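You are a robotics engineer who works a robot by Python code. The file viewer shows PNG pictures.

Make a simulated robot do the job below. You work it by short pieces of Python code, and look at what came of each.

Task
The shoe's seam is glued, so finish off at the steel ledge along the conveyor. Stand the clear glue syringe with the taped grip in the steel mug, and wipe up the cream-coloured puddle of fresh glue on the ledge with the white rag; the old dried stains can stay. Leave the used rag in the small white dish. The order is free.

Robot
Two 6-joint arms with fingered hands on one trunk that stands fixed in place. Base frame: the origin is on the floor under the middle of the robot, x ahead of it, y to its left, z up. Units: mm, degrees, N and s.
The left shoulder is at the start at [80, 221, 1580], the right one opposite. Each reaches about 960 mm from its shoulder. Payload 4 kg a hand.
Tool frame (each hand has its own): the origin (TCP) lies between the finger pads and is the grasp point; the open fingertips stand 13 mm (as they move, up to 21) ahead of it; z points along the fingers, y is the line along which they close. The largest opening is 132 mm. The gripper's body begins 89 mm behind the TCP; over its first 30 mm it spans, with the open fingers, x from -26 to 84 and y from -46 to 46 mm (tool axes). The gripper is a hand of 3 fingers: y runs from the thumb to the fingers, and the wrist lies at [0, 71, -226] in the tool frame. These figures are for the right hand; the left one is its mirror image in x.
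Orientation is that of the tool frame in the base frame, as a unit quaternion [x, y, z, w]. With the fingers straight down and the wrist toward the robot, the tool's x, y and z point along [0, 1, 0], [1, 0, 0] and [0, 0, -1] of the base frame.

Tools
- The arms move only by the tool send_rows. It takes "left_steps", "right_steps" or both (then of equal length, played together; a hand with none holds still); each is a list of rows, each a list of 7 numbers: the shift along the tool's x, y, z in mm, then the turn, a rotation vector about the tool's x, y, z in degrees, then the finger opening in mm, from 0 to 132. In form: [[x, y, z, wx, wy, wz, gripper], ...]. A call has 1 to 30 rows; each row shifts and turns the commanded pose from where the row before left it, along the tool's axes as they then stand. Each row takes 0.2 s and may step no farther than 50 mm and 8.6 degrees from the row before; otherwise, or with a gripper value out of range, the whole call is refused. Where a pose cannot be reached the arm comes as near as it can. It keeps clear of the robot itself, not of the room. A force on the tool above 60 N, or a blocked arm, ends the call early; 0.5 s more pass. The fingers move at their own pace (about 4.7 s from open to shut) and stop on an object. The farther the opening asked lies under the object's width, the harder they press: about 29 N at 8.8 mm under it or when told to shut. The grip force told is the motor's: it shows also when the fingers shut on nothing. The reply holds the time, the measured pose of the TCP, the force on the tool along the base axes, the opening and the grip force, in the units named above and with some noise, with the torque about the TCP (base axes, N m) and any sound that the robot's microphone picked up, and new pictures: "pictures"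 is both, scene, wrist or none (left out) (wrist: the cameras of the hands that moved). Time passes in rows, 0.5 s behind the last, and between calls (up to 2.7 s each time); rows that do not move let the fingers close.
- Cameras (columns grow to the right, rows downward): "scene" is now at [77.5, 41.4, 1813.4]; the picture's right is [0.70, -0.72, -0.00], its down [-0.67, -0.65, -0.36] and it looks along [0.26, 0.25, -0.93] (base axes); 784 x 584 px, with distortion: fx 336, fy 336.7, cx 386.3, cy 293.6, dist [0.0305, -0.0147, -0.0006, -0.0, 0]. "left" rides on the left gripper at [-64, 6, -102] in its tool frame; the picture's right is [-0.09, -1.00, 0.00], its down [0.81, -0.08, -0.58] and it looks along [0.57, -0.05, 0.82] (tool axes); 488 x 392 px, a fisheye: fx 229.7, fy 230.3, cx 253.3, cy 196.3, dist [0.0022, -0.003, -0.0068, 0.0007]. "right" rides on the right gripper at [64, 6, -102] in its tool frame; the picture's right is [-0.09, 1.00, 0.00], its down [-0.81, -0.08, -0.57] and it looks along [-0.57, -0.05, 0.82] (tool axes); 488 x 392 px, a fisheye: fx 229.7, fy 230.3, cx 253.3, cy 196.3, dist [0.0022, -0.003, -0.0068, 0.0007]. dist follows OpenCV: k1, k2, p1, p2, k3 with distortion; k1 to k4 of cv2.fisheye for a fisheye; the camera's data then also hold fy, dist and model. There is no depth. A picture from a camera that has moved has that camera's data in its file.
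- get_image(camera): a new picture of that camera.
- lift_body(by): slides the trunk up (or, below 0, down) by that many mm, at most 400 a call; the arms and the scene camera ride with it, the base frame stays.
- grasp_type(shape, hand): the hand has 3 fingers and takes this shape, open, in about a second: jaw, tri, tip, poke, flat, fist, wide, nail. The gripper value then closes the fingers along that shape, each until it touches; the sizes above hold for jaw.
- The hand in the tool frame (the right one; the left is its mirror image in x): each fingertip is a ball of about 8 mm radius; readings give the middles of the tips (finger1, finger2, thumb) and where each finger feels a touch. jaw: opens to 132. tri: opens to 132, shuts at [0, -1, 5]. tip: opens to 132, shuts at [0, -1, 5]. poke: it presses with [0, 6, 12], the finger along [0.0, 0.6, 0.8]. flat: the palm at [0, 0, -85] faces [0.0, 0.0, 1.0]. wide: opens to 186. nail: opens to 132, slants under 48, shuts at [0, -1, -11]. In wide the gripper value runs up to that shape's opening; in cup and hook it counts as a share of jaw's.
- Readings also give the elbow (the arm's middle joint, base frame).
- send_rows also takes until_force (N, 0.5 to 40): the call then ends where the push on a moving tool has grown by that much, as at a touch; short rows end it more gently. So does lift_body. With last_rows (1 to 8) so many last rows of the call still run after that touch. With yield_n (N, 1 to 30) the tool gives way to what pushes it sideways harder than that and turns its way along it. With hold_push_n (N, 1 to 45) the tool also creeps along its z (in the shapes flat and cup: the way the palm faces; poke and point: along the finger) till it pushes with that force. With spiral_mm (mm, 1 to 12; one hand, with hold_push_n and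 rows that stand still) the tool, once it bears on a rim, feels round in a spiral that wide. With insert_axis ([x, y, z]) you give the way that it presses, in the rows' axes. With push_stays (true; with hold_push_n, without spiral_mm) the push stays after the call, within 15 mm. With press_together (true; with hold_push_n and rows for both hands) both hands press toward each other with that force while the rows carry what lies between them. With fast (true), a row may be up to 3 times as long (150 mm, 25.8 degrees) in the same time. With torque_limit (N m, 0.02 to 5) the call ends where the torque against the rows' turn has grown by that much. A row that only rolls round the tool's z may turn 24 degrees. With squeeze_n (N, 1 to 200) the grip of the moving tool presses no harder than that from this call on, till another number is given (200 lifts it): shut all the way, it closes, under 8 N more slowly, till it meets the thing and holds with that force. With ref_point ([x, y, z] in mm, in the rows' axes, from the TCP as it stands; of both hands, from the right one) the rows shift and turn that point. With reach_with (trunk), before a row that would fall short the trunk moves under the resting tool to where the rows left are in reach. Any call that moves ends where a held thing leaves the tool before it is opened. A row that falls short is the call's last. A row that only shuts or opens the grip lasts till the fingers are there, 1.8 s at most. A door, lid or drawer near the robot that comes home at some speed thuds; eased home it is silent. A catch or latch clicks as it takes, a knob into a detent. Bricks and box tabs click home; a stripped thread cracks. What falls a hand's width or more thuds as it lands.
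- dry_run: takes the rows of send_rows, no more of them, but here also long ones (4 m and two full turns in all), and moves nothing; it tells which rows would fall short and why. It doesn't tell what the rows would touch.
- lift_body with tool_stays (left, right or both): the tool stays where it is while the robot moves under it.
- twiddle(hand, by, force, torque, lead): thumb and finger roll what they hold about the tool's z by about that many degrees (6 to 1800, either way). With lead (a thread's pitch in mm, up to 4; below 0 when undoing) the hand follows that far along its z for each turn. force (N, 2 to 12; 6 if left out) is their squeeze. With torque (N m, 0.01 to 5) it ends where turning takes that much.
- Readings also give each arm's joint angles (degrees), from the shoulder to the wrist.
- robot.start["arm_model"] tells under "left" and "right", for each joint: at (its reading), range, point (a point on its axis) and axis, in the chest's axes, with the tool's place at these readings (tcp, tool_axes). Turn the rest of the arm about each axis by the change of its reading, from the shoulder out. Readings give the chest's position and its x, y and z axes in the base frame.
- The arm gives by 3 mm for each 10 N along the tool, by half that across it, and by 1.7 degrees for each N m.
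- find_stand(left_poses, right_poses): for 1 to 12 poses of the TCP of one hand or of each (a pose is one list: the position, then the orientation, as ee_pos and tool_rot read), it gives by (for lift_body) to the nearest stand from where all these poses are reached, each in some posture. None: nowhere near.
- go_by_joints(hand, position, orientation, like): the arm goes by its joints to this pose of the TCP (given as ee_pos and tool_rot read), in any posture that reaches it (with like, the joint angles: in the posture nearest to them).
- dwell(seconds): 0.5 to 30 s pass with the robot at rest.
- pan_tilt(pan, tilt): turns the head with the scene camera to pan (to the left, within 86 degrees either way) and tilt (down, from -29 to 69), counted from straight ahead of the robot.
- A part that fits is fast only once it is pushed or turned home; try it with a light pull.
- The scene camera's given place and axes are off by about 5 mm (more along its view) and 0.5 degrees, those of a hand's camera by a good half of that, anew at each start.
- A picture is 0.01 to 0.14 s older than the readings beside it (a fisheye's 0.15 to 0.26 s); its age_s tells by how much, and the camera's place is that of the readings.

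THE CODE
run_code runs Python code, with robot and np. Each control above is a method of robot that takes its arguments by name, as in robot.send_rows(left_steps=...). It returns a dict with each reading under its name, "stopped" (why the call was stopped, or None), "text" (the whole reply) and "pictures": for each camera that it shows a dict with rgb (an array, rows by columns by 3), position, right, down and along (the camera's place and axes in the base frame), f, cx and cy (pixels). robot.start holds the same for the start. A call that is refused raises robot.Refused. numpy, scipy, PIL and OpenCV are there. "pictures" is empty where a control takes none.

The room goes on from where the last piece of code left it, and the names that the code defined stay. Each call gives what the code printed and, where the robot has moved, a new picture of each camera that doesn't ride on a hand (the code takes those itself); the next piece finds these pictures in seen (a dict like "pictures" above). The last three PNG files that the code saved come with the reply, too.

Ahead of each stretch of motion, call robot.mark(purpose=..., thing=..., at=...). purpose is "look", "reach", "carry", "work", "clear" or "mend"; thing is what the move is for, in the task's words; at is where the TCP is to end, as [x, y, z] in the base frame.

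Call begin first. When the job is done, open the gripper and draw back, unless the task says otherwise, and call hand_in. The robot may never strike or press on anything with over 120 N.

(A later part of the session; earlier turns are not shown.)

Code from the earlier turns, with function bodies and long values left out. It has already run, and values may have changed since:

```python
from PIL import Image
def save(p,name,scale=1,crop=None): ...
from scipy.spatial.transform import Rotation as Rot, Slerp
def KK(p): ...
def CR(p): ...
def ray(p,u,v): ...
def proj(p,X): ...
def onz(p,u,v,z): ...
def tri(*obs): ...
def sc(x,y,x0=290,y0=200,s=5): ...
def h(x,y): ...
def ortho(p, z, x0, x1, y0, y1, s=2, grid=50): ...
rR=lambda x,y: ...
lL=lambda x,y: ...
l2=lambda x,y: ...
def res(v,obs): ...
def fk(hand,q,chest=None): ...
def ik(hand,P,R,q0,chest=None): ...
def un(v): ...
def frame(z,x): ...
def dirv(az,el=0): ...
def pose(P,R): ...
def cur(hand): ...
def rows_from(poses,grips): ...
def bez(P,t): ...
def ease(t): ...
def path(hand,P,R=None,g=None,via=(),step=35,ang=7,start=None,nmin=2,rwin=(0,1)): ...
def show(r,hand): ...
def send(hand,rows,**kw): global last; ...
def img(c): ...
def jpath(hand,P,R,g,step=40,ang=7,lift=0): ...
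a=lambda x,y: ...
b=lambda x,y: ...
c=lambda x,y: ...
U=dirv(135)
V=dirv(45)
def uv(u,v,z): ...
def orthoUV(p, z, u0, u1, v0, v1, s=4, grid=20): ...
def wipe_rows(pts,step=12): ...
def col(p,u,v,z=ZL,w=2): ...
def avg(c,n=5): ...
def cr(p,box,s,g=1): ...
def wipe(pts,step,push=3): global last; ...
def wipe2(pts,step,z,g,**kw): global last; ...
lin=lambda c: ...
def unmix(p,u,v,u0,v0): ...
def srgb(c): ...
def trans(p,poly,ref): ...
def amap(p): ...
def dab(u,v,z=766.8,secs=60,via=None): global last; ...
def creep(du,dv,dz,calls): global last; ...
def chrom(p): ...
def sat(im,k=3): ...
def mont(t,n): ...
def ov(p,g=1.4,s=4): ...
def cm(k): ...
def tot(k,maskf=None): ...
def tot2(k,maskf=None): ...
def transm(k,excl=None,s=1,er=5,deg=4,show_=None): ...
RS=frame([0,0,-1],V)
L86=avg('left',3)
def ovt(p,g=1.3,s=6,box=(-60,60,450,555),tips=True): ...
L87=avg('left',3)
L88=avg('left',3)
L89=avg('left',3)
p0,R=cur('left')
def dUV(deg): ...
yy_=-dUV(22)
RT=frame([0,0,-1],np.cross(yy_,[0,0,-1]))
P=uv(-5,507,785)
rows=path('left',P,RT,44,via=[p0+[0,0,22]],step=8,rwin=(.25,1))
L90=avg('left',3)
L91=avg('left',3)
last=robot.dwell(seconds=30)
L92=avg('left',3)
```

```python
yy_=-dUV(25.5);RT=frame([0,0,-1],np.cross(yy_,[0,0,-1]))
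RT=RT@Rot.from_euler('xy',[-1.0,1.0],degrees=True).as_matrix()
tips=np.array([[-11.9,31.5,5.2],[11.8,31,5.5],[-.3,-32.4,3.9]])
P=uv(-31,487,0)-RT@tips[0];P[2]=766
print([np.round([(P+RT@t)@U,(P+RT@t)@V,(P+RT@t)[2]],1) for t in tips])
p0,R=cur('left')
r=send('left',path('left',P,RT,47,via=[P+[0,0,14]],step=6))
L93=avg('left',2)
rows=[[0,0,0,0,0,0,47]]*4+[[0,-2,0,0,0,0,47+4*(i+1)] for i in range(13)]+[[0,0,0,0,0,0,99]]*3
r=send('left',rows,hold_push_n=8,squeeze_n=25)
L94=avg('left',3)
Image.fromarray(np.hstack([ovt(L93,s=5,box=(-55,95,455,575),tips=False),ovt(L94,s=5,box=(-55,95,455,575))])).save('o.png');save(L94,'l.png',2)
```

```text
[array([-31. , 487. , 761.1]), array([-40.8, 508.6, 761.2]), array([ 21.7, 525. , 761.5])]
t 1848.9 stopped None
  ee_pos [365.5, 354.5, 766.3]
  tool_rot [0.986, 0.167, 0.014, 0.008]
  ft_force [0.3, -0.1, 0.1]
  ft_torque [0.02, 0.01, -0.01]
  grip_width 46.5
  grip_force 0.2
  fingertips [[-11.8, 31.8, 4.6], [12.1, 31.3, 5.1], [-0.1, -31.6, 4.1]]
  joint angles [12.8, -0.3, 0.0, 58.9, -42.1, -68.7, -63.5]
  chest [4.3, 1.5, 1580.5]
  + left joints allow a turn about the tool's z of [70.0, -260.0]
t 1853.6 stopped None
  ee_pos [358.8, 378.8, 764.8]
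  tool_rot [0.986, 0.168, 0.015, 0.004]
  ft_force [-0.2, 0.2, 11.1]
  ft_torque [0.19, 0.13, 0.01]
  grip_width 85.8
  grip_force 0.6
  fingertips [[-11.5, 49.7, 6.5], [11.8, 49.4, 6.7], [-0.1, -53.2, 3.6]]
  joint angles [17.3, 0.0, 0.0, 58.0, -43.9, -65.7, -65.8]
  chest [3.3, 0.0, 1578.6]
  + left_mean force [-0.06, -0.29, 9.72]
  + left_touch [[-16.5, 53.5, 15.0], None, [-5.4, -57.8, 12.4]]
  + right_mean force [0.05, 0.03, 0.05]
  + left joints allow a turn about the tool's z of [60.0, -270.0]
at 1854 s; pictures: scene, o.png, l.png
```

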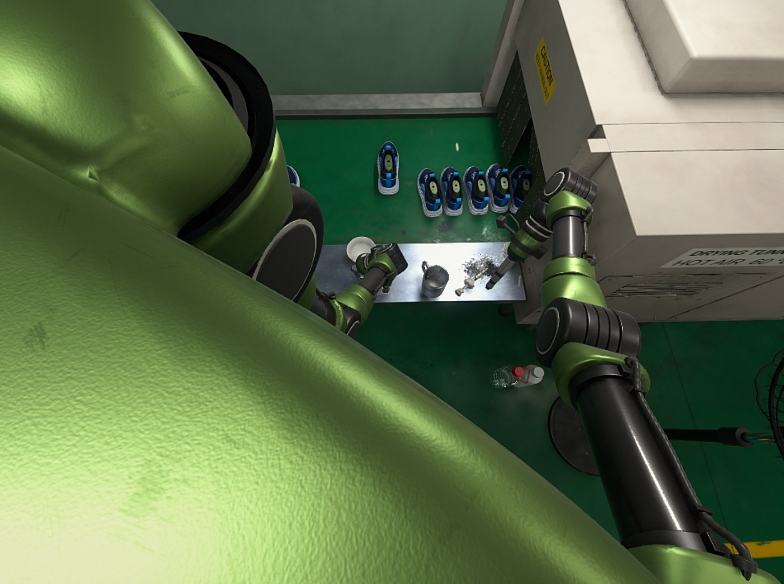

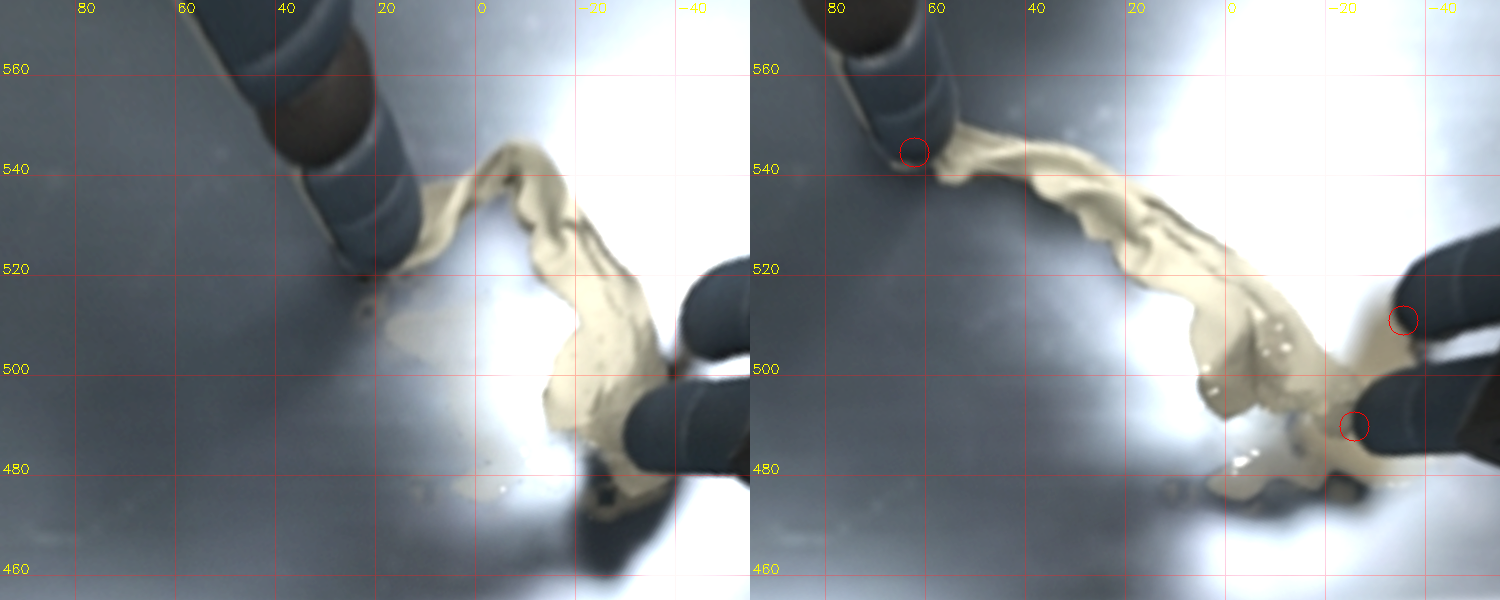

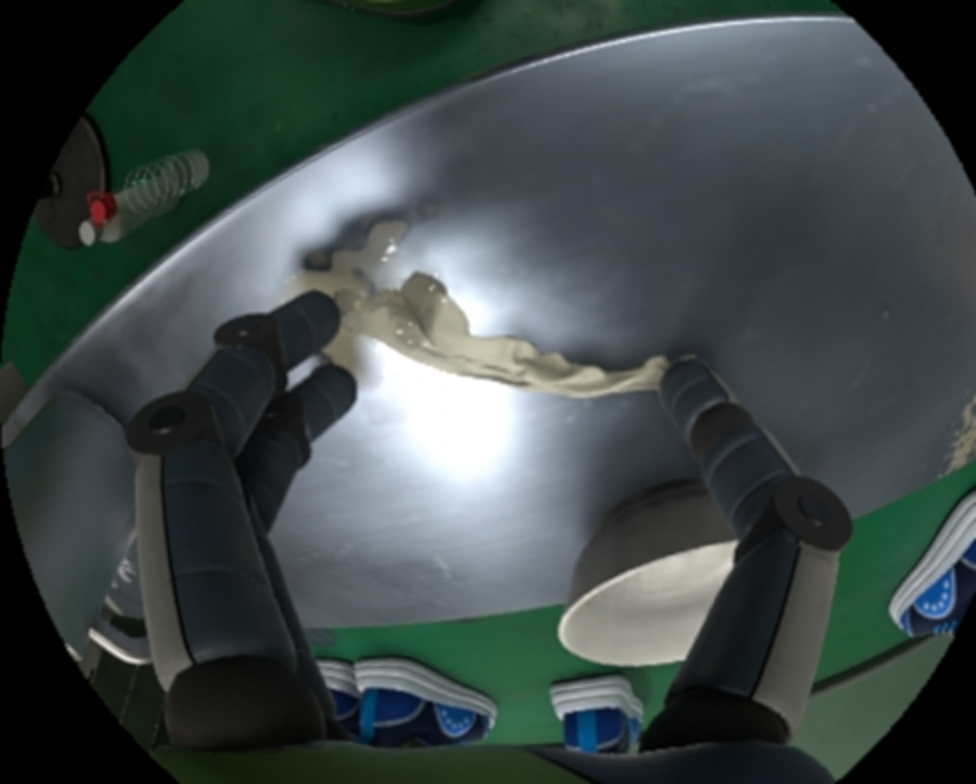

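```python
rows=[[0,0,0,0,0,0,104]]*8
r=send('left',rows,hold_push_n=5)
L95=avg('left',3)
last=robot.dwell(seconds=30);L96=avg('left',3)
last=robot.dwell(seconds=30);L97=avg('left',3)
print(last['left_grip_width'],last['left_mean force'])
bx=(-55,85,460,565)
Image.fromarray(mont([ovt(q,s=5,box=bx,tips=False,g=1.15) for q in (L94,L95,L96,L97)],2)).save('o.png')
```

```text
t 1855.9 stopped None
  ee_pos [358.3, 378.6, 764.5]
  tool_rot [0.986, 0.168, 0.015, 0.004]
  ft_force [1.0, 0.8, 4.5]
  ft_torque [0.24, 0.08, -0.07]
  grip_width 103.3
  grip_force 0.0
  fingertips [[-12.3, 60.1, 5.3], [11.7, 59.8, 4.7], [-0.2, -61.9, 3.8]]
  joint angles [17.2, -0.2, 0.0, 58.2, -44.0, -65.7, -65.8]
  chest [3.6, 1.2, 1580.7]
  + left_mean force [0.99, -1.16, 6.1]
  + right_mean force [0.04, 0.11, 0.07]
  + left joints allow a turn about the tool's z of [60.0, -270.0]
102.7 [0.15, 0.95, 5.03]
at 1916 s; pictures: scene, o.png
```

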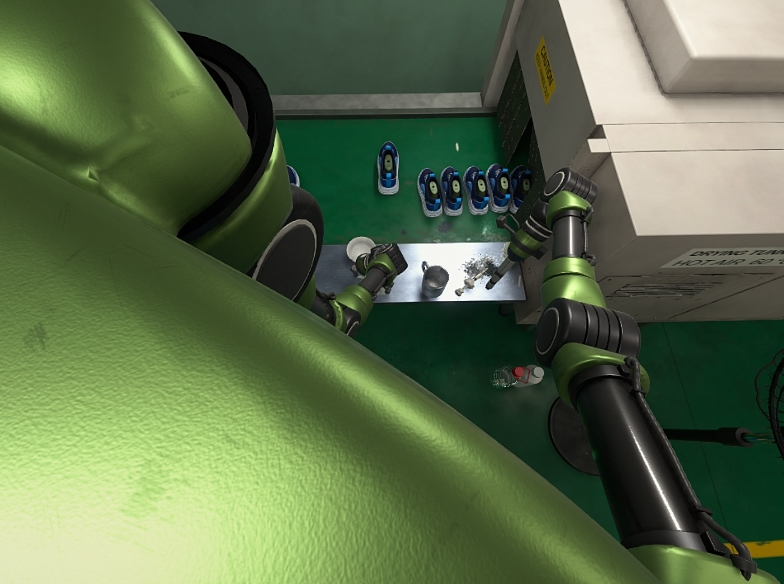

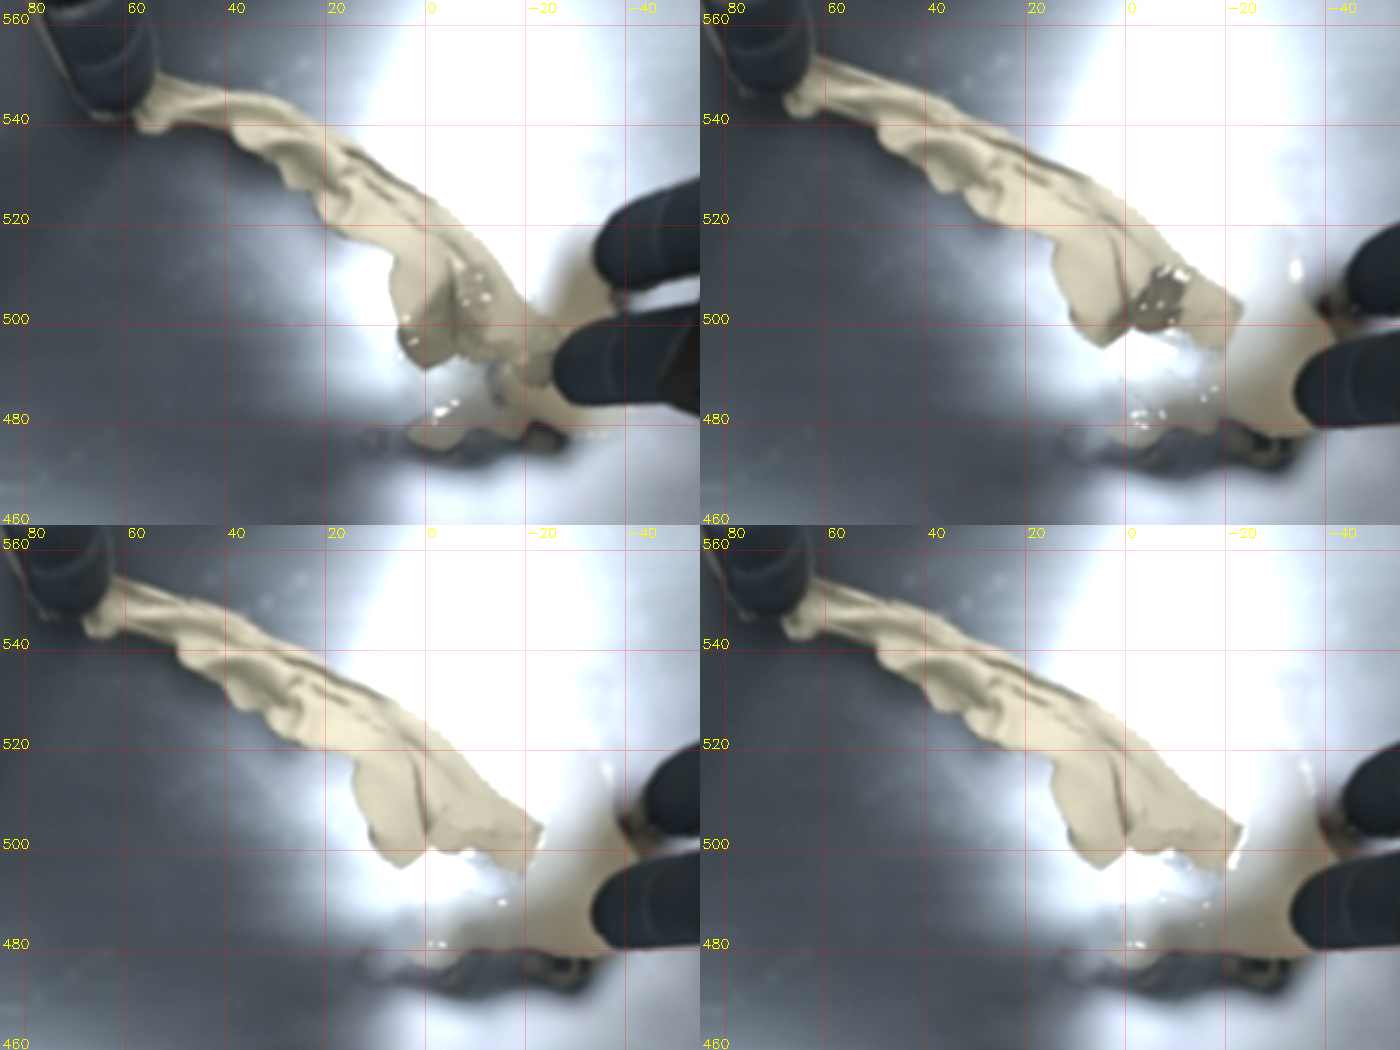

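```python
def hand_for(ang,rx=-3.0,ry=0):
    yy_=dUV(ang);return frame([0,0,-1],np.cross(yy_,[0,0,-1]))@Rot.from_euler('xy',[rx,ry],degrees=True).as_matrix()
RU=hand_for(127)
P=uv(1.5,510,790)
p0,R=cur('left')
rows=path('left',P,RU,14,via=[p0+[0,0,30]],step=10,ang=8.3,rwin=(.15,1))
rows[0][6]=104;rows[1][6]=104;rows[2][6]=104
print(len(rows),robot.dry_run(left_steps=rows)['text'])
robot.mark(purpose='mend',thing='white rag',at=list(map(float,uv(1.5,510,765))))
r=send('left',rows)
L98=avg('left',3);S98=avg('scene')
Image.fromarray(np.hstack([ovt(L98,s=5,box=bx,g=1.15),ovt(S98,s=5,box=bx,g=1.2,tips=False)])).save('o.png');save(L98,'l.png',2)
```

```text
14 every row is in reach
left fingertips at the last pose, as now bent (base frame): [[420.0, 360.0, 787.0], [417.0, 384.0, 787.0], [299.0, 355.0, 782.0]]
t 1919.2 stopped None
  ee_pos [359.0, 362.3, 789.5]
  tool_rot [0.659, 0.752, 0.017, 0.017]
  ft_force [0.6, -0.8, 0.0]
  ft_torque [-0.02, -0.02, 0.02]
  grip_width 14.1
  grip_force 0.2
  fingertips [[-12.2, 15.0, 4.7], [12.4, 15.4, 4.8], [0.2, -16.2, 4.1]]
  joint angles [24.0, 6.9, 0.0, 55.4, -9.8, -98.3, -14.7]
  chest [3.2, 1.8, 1579.8]
  + left joints allow a turn about the tool's z of [140.0, -190.0]
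at 1919 s; pictures: scene, o.png, l.png
```

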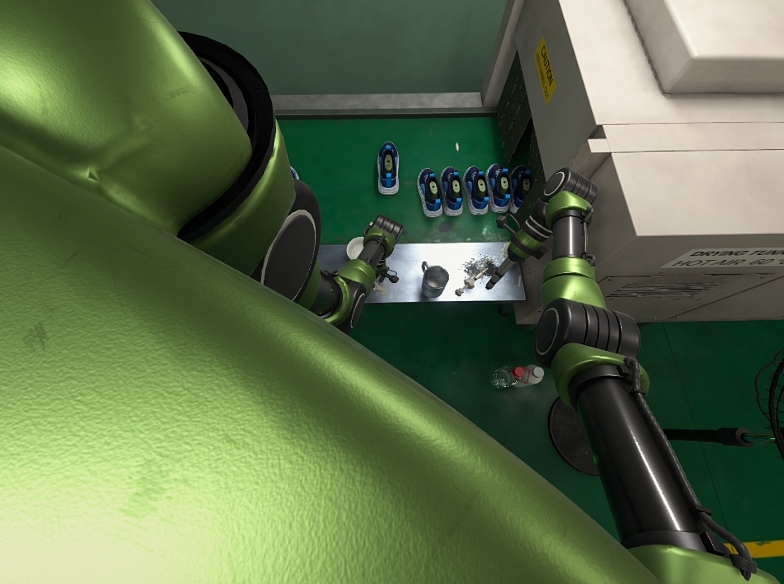

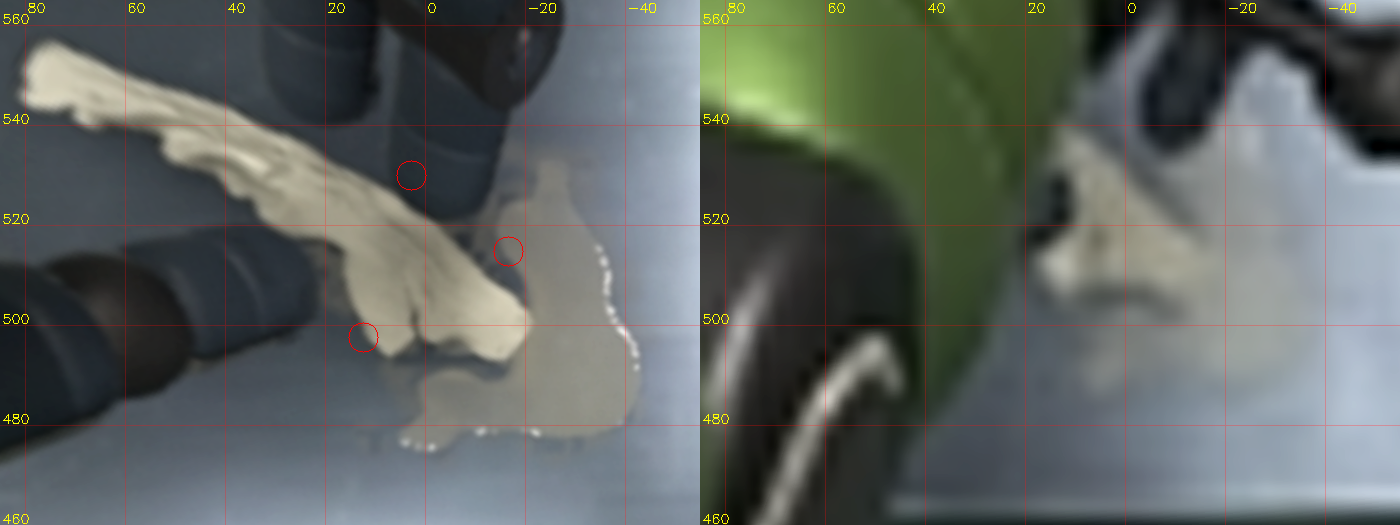

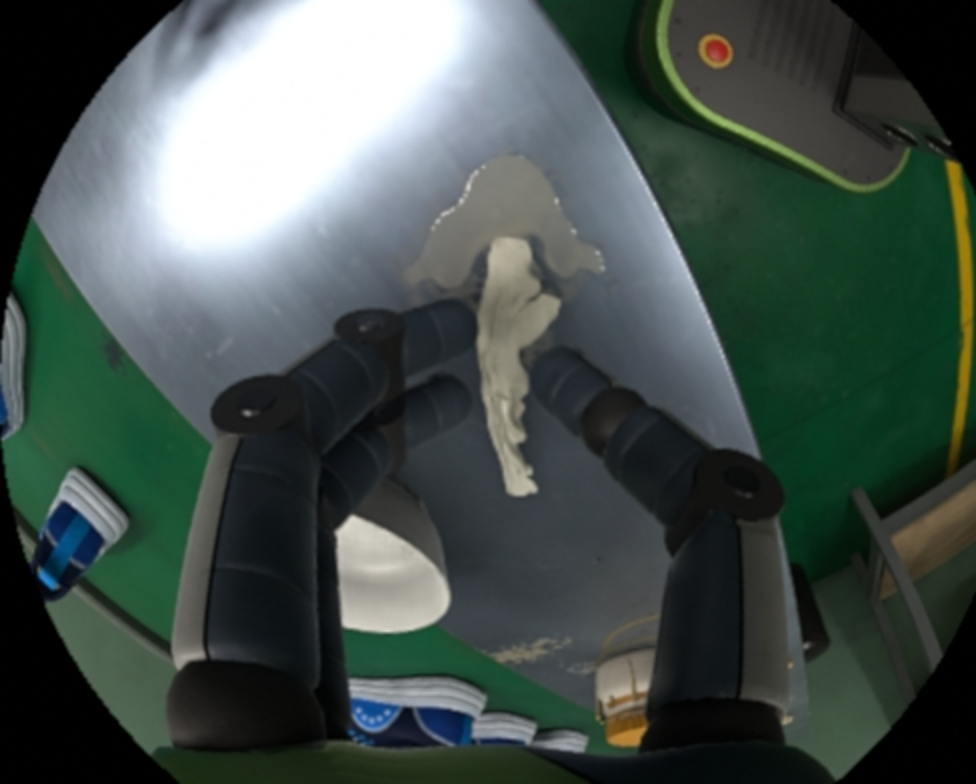

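```python
def xy2(xc,yc,z,ang=127): 
    q=dUV(ang-90)*xc+dUV(ang)*yc;q[2]=z;return q
P=xy2(303.8,405,769)
r=send('left',path('left',P,RU,0,step=4),squeeze_n=1)
p0,R=cur('left')
for t in last['left_fingertips']:
    q=p0+R@np.array(t);print(np.round([q@dUV(37),q@dUV(127),q[2]],1))
print(np.array([8,502])@[np.cos(np.radians(127)),np.sin(np.radians(127))],np.array([5,499.7])@[np.cos(np.radians(37)),np.sin(np.radians(37))])
```

```text
t 1920.9 stopped None
  ee_pos [360.6, 357.8, 770.1]
  tool_rot [0.654, 0.756, 0.02, 0.016]
  ft_force [0.2, 0.5, -0.4]
  ft_torque [0.0, 0.0, -0.02]
  grip_width 0.0
  grip_force 1.4
  fingertips [[-11.5, 4.9, 5.0], [11.8, 5.9, 5.1], [0.5, -6.1, 4.3]]
  joint angles [23.3, 9.2, 0.0, 48.3, -9.1, -93.5, -12.8]
  chest [3.2, 1.8, 1579.8]
  + left joints allow a turn about the tool's z of [140.0, -180.0]
[292.7 412.1 765.3]
[316.  413.  765.3]
[304.6 401.  765.5]
396.10050585852457 304.72014461931496
at 1921 s; pictures: scene
```

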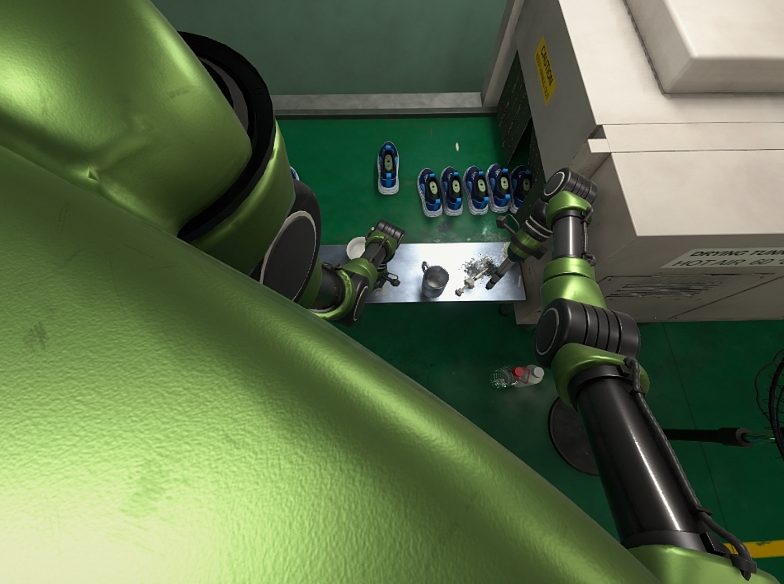

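```python
r=send('left',[[0,-2,1.5,0,0,0,0],[0,-.5,3,0,0,0,0]])
r=send('left',[[0,0,0,0,0,0,0]]*4,hold_push_n=6)
r=send('left',[[0,0,0,0,0,0,20]]*7,hold_push_n=6,squeeze_n=25)
L99=avg('left',3)
Image.fromarray(np.hstack([ovt(L98,s=5,box=bx,g=1.15,tips=False),ovt(L99,s=5,box=bx,g=1.2)])).save('o.png');save(L99,'l.png',2)
```

```text
t 1921.6 stopped None
  ee_pos [356.9, 357.1, 765.6]
  tool_rot [0.654, 0.756, 0.02, 0.016]
  ft_force [0.6, 0.1, 1.7]
  ft_torque [0.0, 0.0, 0.0]
  grip_width 0.0
  grip_force 0.5
  fingertips [[-11.5, 4.9, 5.0], [11.8, 5.9, 5.1], [0.5, -6.1, 4.3]]
  joint angles [23.4, 9.4, 0.0, 47.1, -9.1, -92.4, -12.7]
  chest [3.1, 1.8, 1579.8]
  + left joints allow a turn about the tool's z of [140.0, -180.0]
t 1922.5 stopped None
  ee_pos [356.8, 357.1, 765.2]
  tool_rot [0.655, 0.755, 0.018, 0.015]
  ft_force [-0.5, 0.3, 6.3]
  ft_torque [0.0, 0.04, -0.02]
  grip_width 0.0
  grip_force 1.0
  fingertips [[-11.5, 4.9, 5.0], [11.8, 5.9, 5.1], [0.5, -6.1, 4.3]]
  joint angles [23.4, 9.6, 0.0, 46.6, -9.2, -92.3, -12.7]
  chest [3.2, 0.3, 1578.9]
  + left_mean force [-0.87, 0.29, 4.35]
  + right_mean force [-0.43, 0.07, -0.15]
  + left joints allow a turn about the tool's z of [140.0, -180.0]
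t 1925.0 stopped None
  ee_pos [358.4, 356.9, 767.2]
  tool_rot [0.655, 0.755, 0.018, 0.015]
  ft_force [1.7, -1.0, 7.0]
  ft_torque [-0.02, 0.09, 0.06]
  grip_width 19.9
  grip_force 0.1
  fingertips [[-12.4, 17.2, 3.9], [11.8, 18.1, 4.3], [0.0, -19.1, 3.7]]
  joint angles [23.4, 9.7, 0.0, 46.8, -9.1, -92.6, -12.7]
  chest [3.6, 0.1, 1578.9]
  + left_mean force [1.64, 0.22, 7.14]
  + left_touch [None, None, [1.1, -22.0, 15.1]]
  + right_mean force [-0.08, -0.09, 0.07]
  + left joints allow a turn about the tool's z of [140.0, -180.0]
at 1925 s; pictures: scene, o.png, l.png
```

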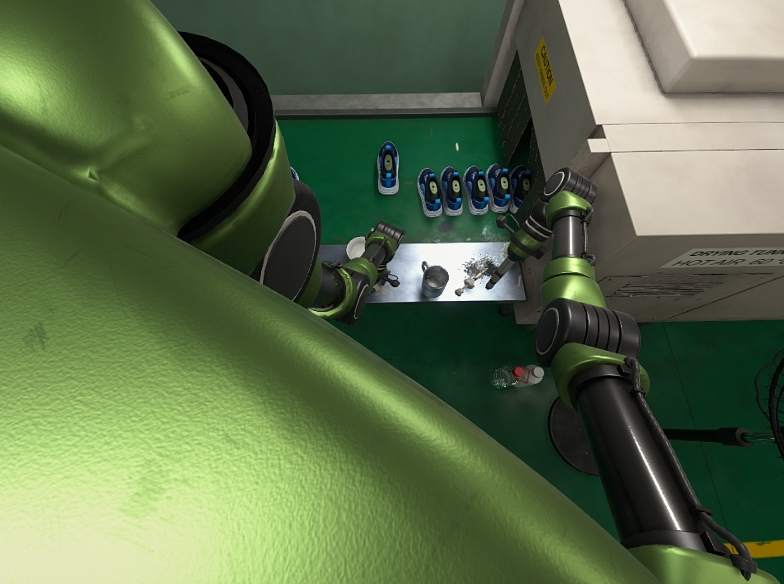

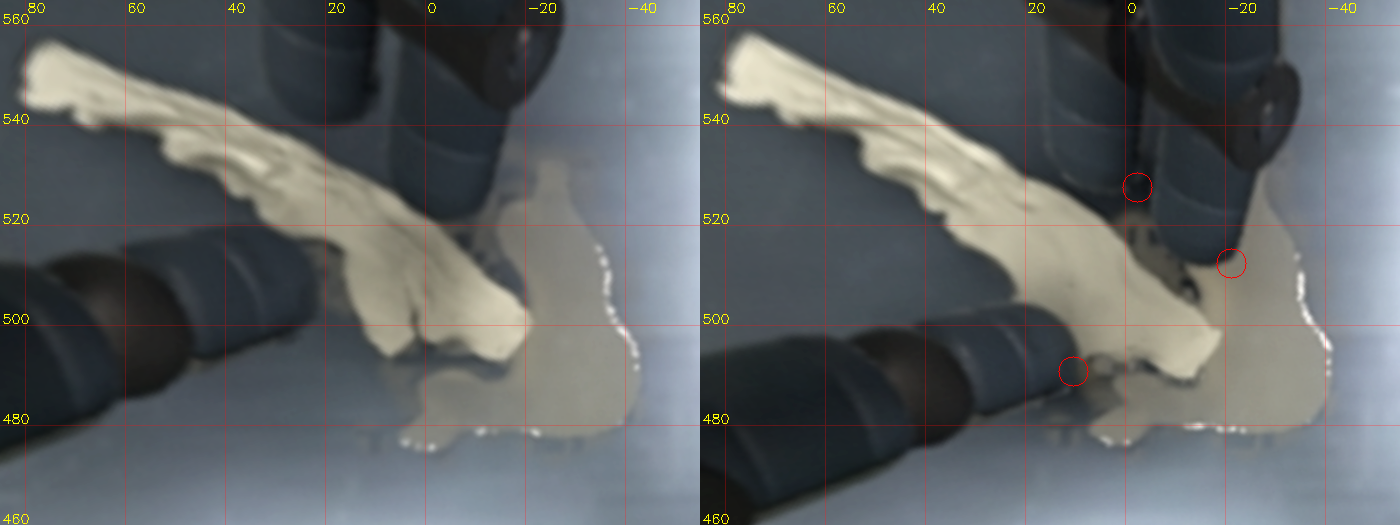

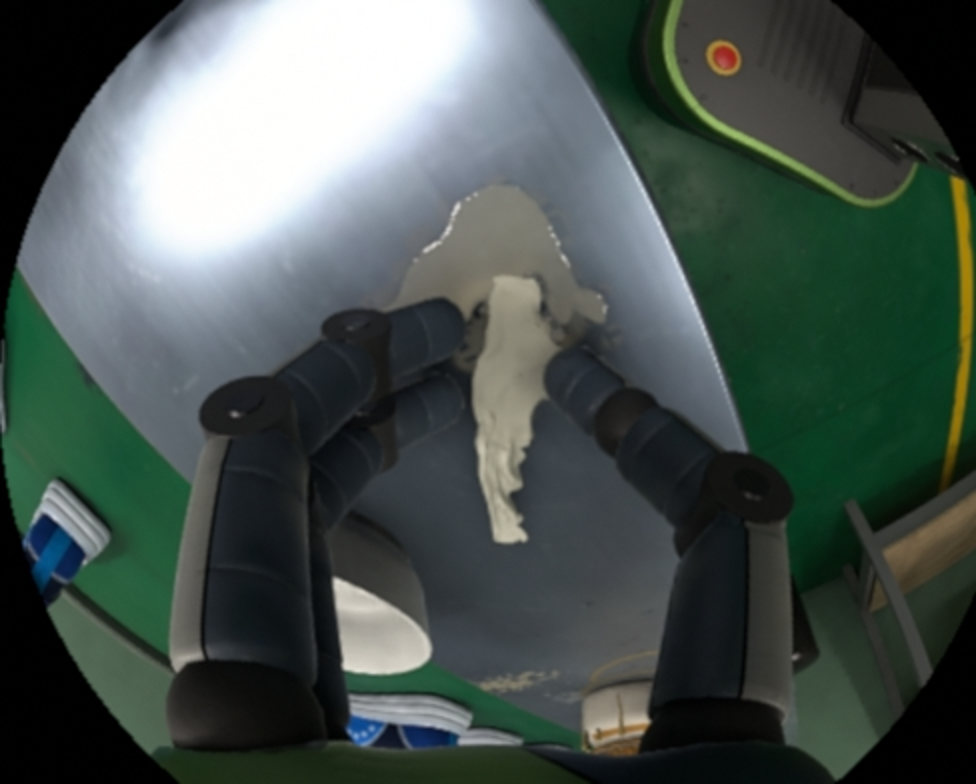

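```python
last=robot.dwell(seconds=30);L100=avg('left',3)
last=robot.dwell(seconds=30);L101=avg('left',3)
b2=(-55,45,460,545)
Image.fromarray(np.hstack([ovt(q,s=5,box=b2,g=1.3,tips=False) for q in (L99,L100,L101)])).save('o.png')
for q in (L99,L100,L101):print([np.round(srgb(col(q,u,v,w=3))/srgb(col(q,-20,465,w=3)),2).tolist() for u,v in ((-30,492),(-27,510),(-10,484))])
```

```text
[[1.14, 0.94, 0.65], [0.88, 0.7, 0.48], [0.8, 0.66, 0.47]]
[[1.14, 0.94, 0.66], [0.88, 0.7, 0.49], [0.43, 0.39, 0.33]]
[[1.12, 0.93, 0.65], [0.88, 0.7, 0.49], [0.45, 0.41, 0.34]]
at 1985 s; pictures: scene, o.png
```

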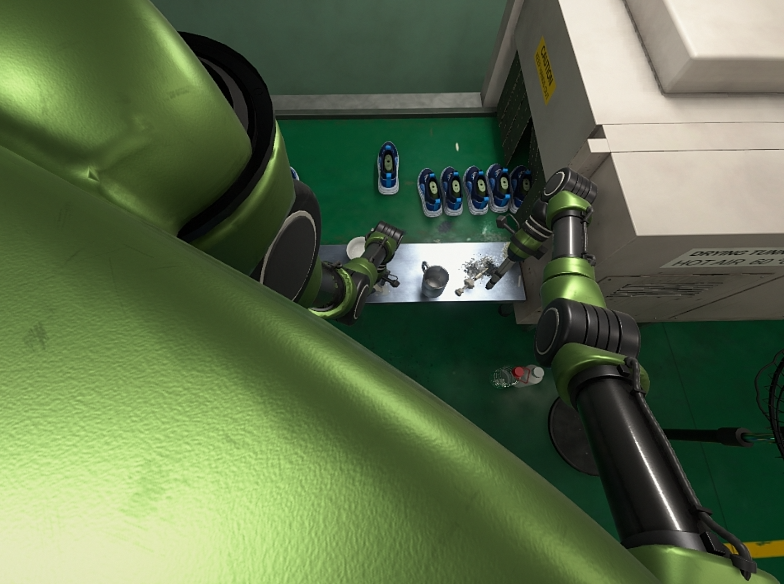

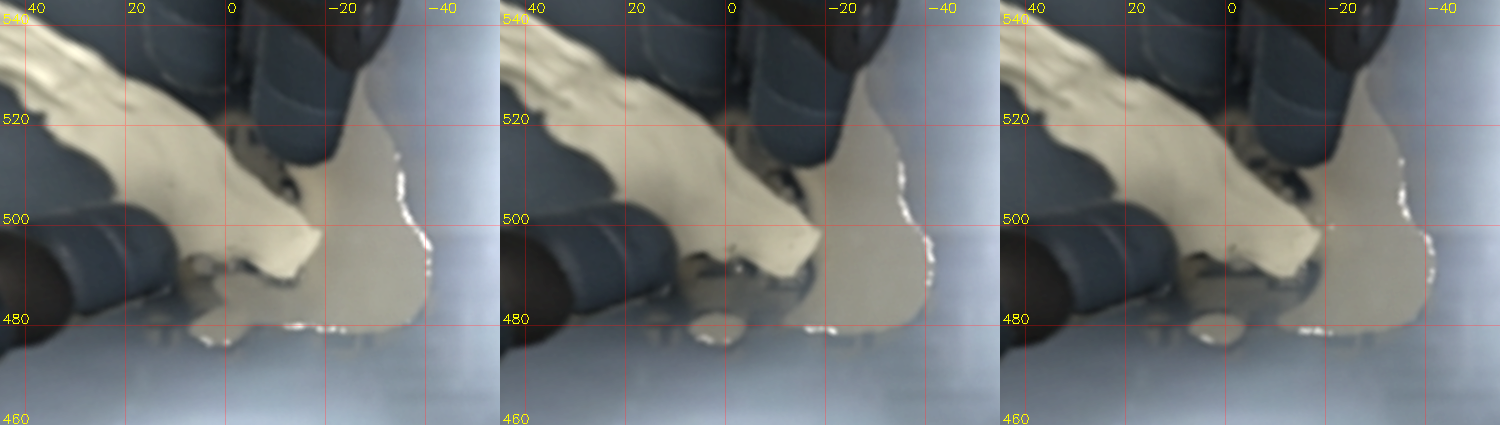

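```python
p0,R=cur('left')
d_=R.T@(U*-27+V*0)/24
robot.mark(purpose='work',thing='puddle of fresh glue',at=list(map(float,p0-27*U)))
r=send('left',[[float(d_[0]),float(d_[1]),float(d_[2]),0,0,0,20]]*24,hold_push_n=3)
L102=avg('left',3)
last=robot.dwell(seconds=30);L103=avg('left',3)
last=robot.dwell(seconds=30);L104=avg('left',3)
b2=(-65,35,460,545)
Image.fromarray(np.hstack([ovt(q,s=5,box=b2,g=1.3,tips=False) for q in (L102,L103,L104)])).save('o.png');save(L104,'l.png',2)
```

```text
t 1990.1 stopped None
  ee_pos [375.7, 338.6, 765.2]
  tool_rot [0.656, 0.755, 0.017, 0.015]
  ft_force [0.1, 1.3, 4.6]
  ft_torque [0.04, 0.15, 0.0]
  grip_width 20.3
  grip_force 0.0
  fingertips [[-12.4, 17.2, 3.9], [11.8, 18.1, 4.3], [0.6, -19.1, 3.8]]
  joint angles [19.6, 11.9, 0.0, 43.7, -6.9, -92.1, -9.4]
  chest [3.3, 0.5, 1579.0]
  + left joints allow a turn about the tool's z of [150.0, -180.0]
at 2050 s; pictures: scene, o.png, l.png
```

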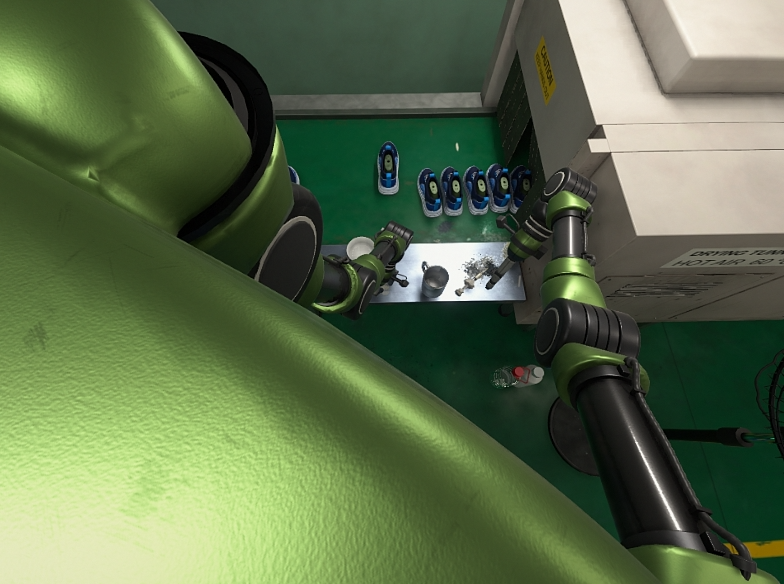

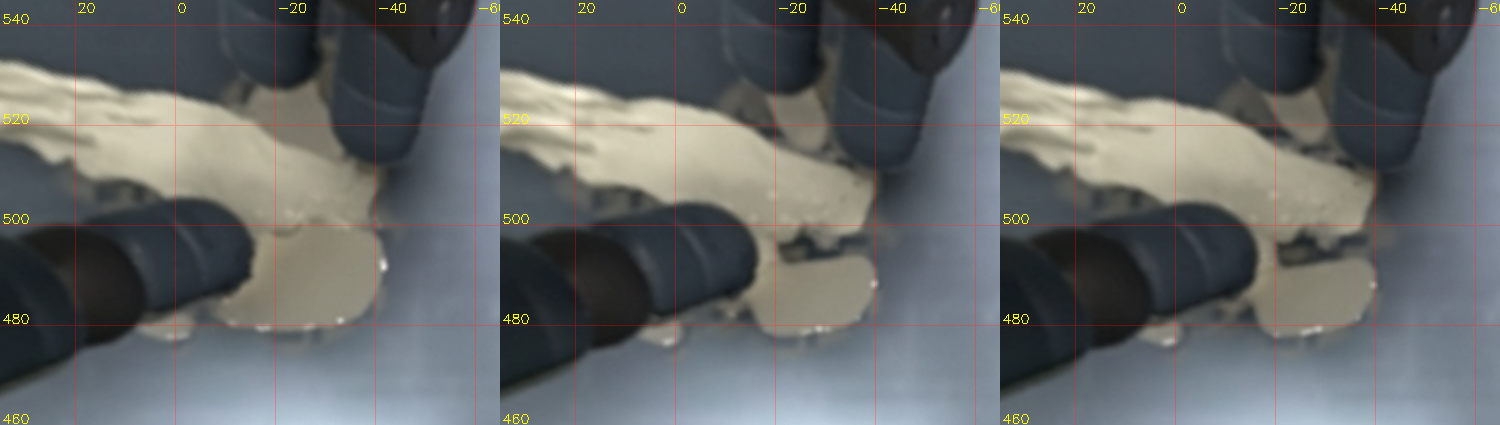

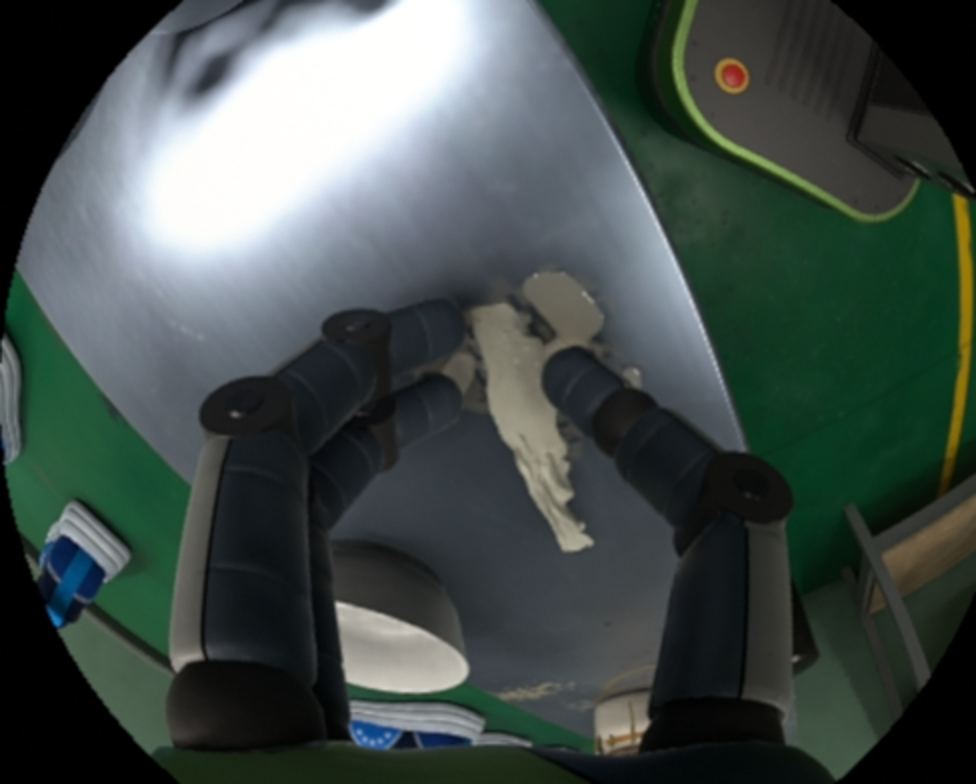

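```python
def slide(du,dv,n,g,push=3,rx=0,rz=0):
    p0,R=cur('left')
    R1=Rot.from_euler('z',rz,degrees=True).as_matrix()@R@Rot.from_euler('x',rx,degrees=True).as_matrix()
    th=np.array(last['left_fingertips'][2]);T0=p0+R@th;sl=Slerp([0,1],Rot.from_matrix([R,R1]))
    ps=[(T0+(U*du+V*dv)*k/n-sl(k/n).as_matrix()@th,sl(k/n).as_matrix()) for k in range(n+1)]
    robot.mark(purpose='work',thing='puddle of fresh glue',at=list(map(float,ps[-1][0])))
    return send('left',rows_from(ps,[g]*n),hold_push_n=push)
r=slide(-3,-17,16,20,rx=-4)
L105=avg('left',3)
last=robot.dwell(seconds=30);L106=avg('left',3)
last=robot.dwell(seconds=30);L107=avg('left',3)
b2=(-65,35,450,545)
Image.fromarray(np.hstack([ovt(q,s=5,box=b2,g=1.3,tips=False) for q in (L105,L106,L107)])).save('o.png');save(L107,'l.png',2)
```

```text
t 2054.0 stopped None
  ee_pos [365.9, 324.6, 767.5]
  tool_rot [0.652, 0.756, 0.044, 0.042]
  ft_force [1.3, 0.5, 1.9]
  ft_torque [0.02, 0.05, -0.02]
  grip_width 20.7
  grip_force 0.0
  fingertips [[-12.4, 17.2, 3.9], [11.8, 18.1, 4.3], [0.3, -19.7, 4.2]]
  joint angles [18.7, 5.0, 0.0, 54.1, -5.3, -91.6, -8.9]
  chest [3.6, 0.5, 1578.9]
  + left joints allow a turn about the tool's z of [150.0, -180.0]
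at 2114 s; pictures: scene, o.png, l.png
```

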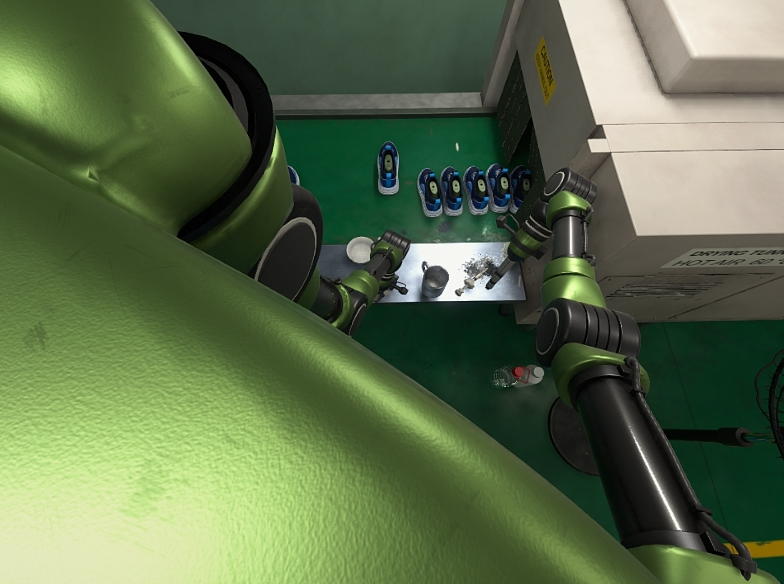

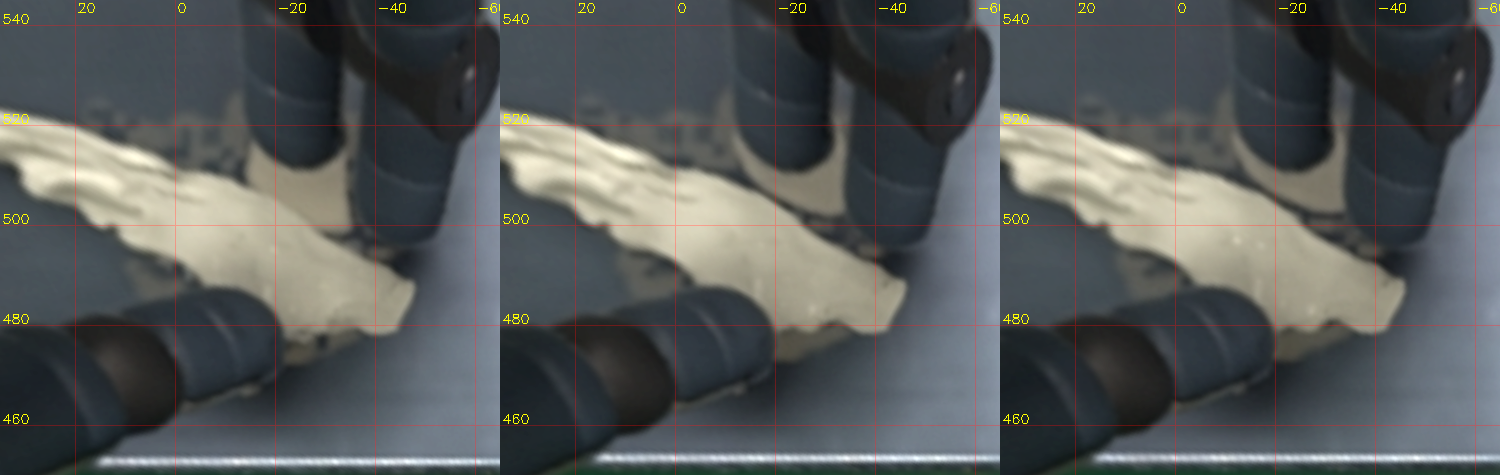

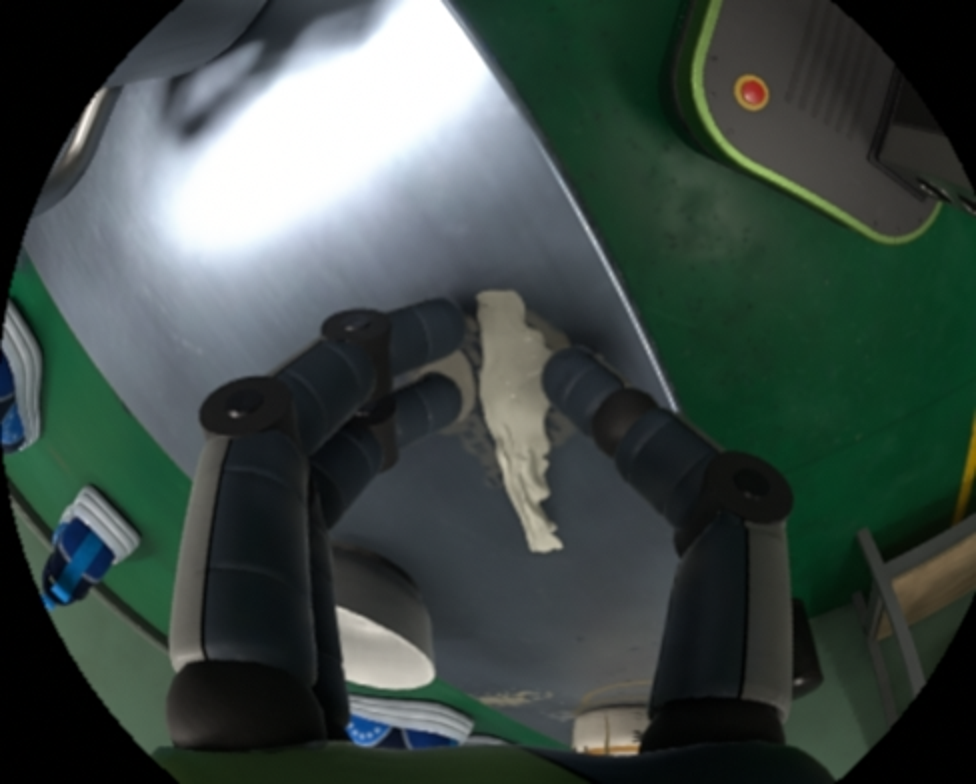

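```python
Image.fromarray(ovt(L107,s=6,box=(-65,75,450,555),g=1.3)).save('m1.png')
RP=hand_for(110,rx=0)
P=uv(24,512,784)
p0,R=cur('left')
rows=path('left',P,RP,26,via=[p0+[0,0,24]],step=10,rwin=(.2,1));rows[0][6]=20;rows[1][6]=20
robot.mark(purpose='reach',thing='white rag',at=list(map(float,uv(24,512,765))))
r=send('left',rows)
L108=avg('left',3);S108=avg('scene')
bx=(-65,75,450,555)
Image.fromarray(np.hstack([ovt(L108,s=5,box=bx,g=1.2),ovt(S108,s=5,box=bx,g=1.2,tips=False)])).save('o.png');save(L108,'l.png',2)
```

```text
t 2116.4 stopped None
  ee_pos [346.5, 378.9, 780.5]
  tool_rot [0.538, 0.843, 0.001, -0.001]
  ft_force [-0.1, 0.8, 0.2]
  ft_torque [0.0, -0.02, 0.0]
  grip_width 24.9
  grip_force 0.1
  fingertips [[-11.5, 20.7, 4.8], [12.1, 20.7, 4.2], [-0.1, -21.9, 4.6]]
  joint angles [29.5, 9.8, 0.0, 49.5, -3.0, -98.9, -3.9]
  chest [4.6, 2.5, 1579.6]
  + left joints allow a turn about the tool's z of [160.0, -170.0]
at 2116 s; pictures: scene, m1.png, o.png, l.png
```

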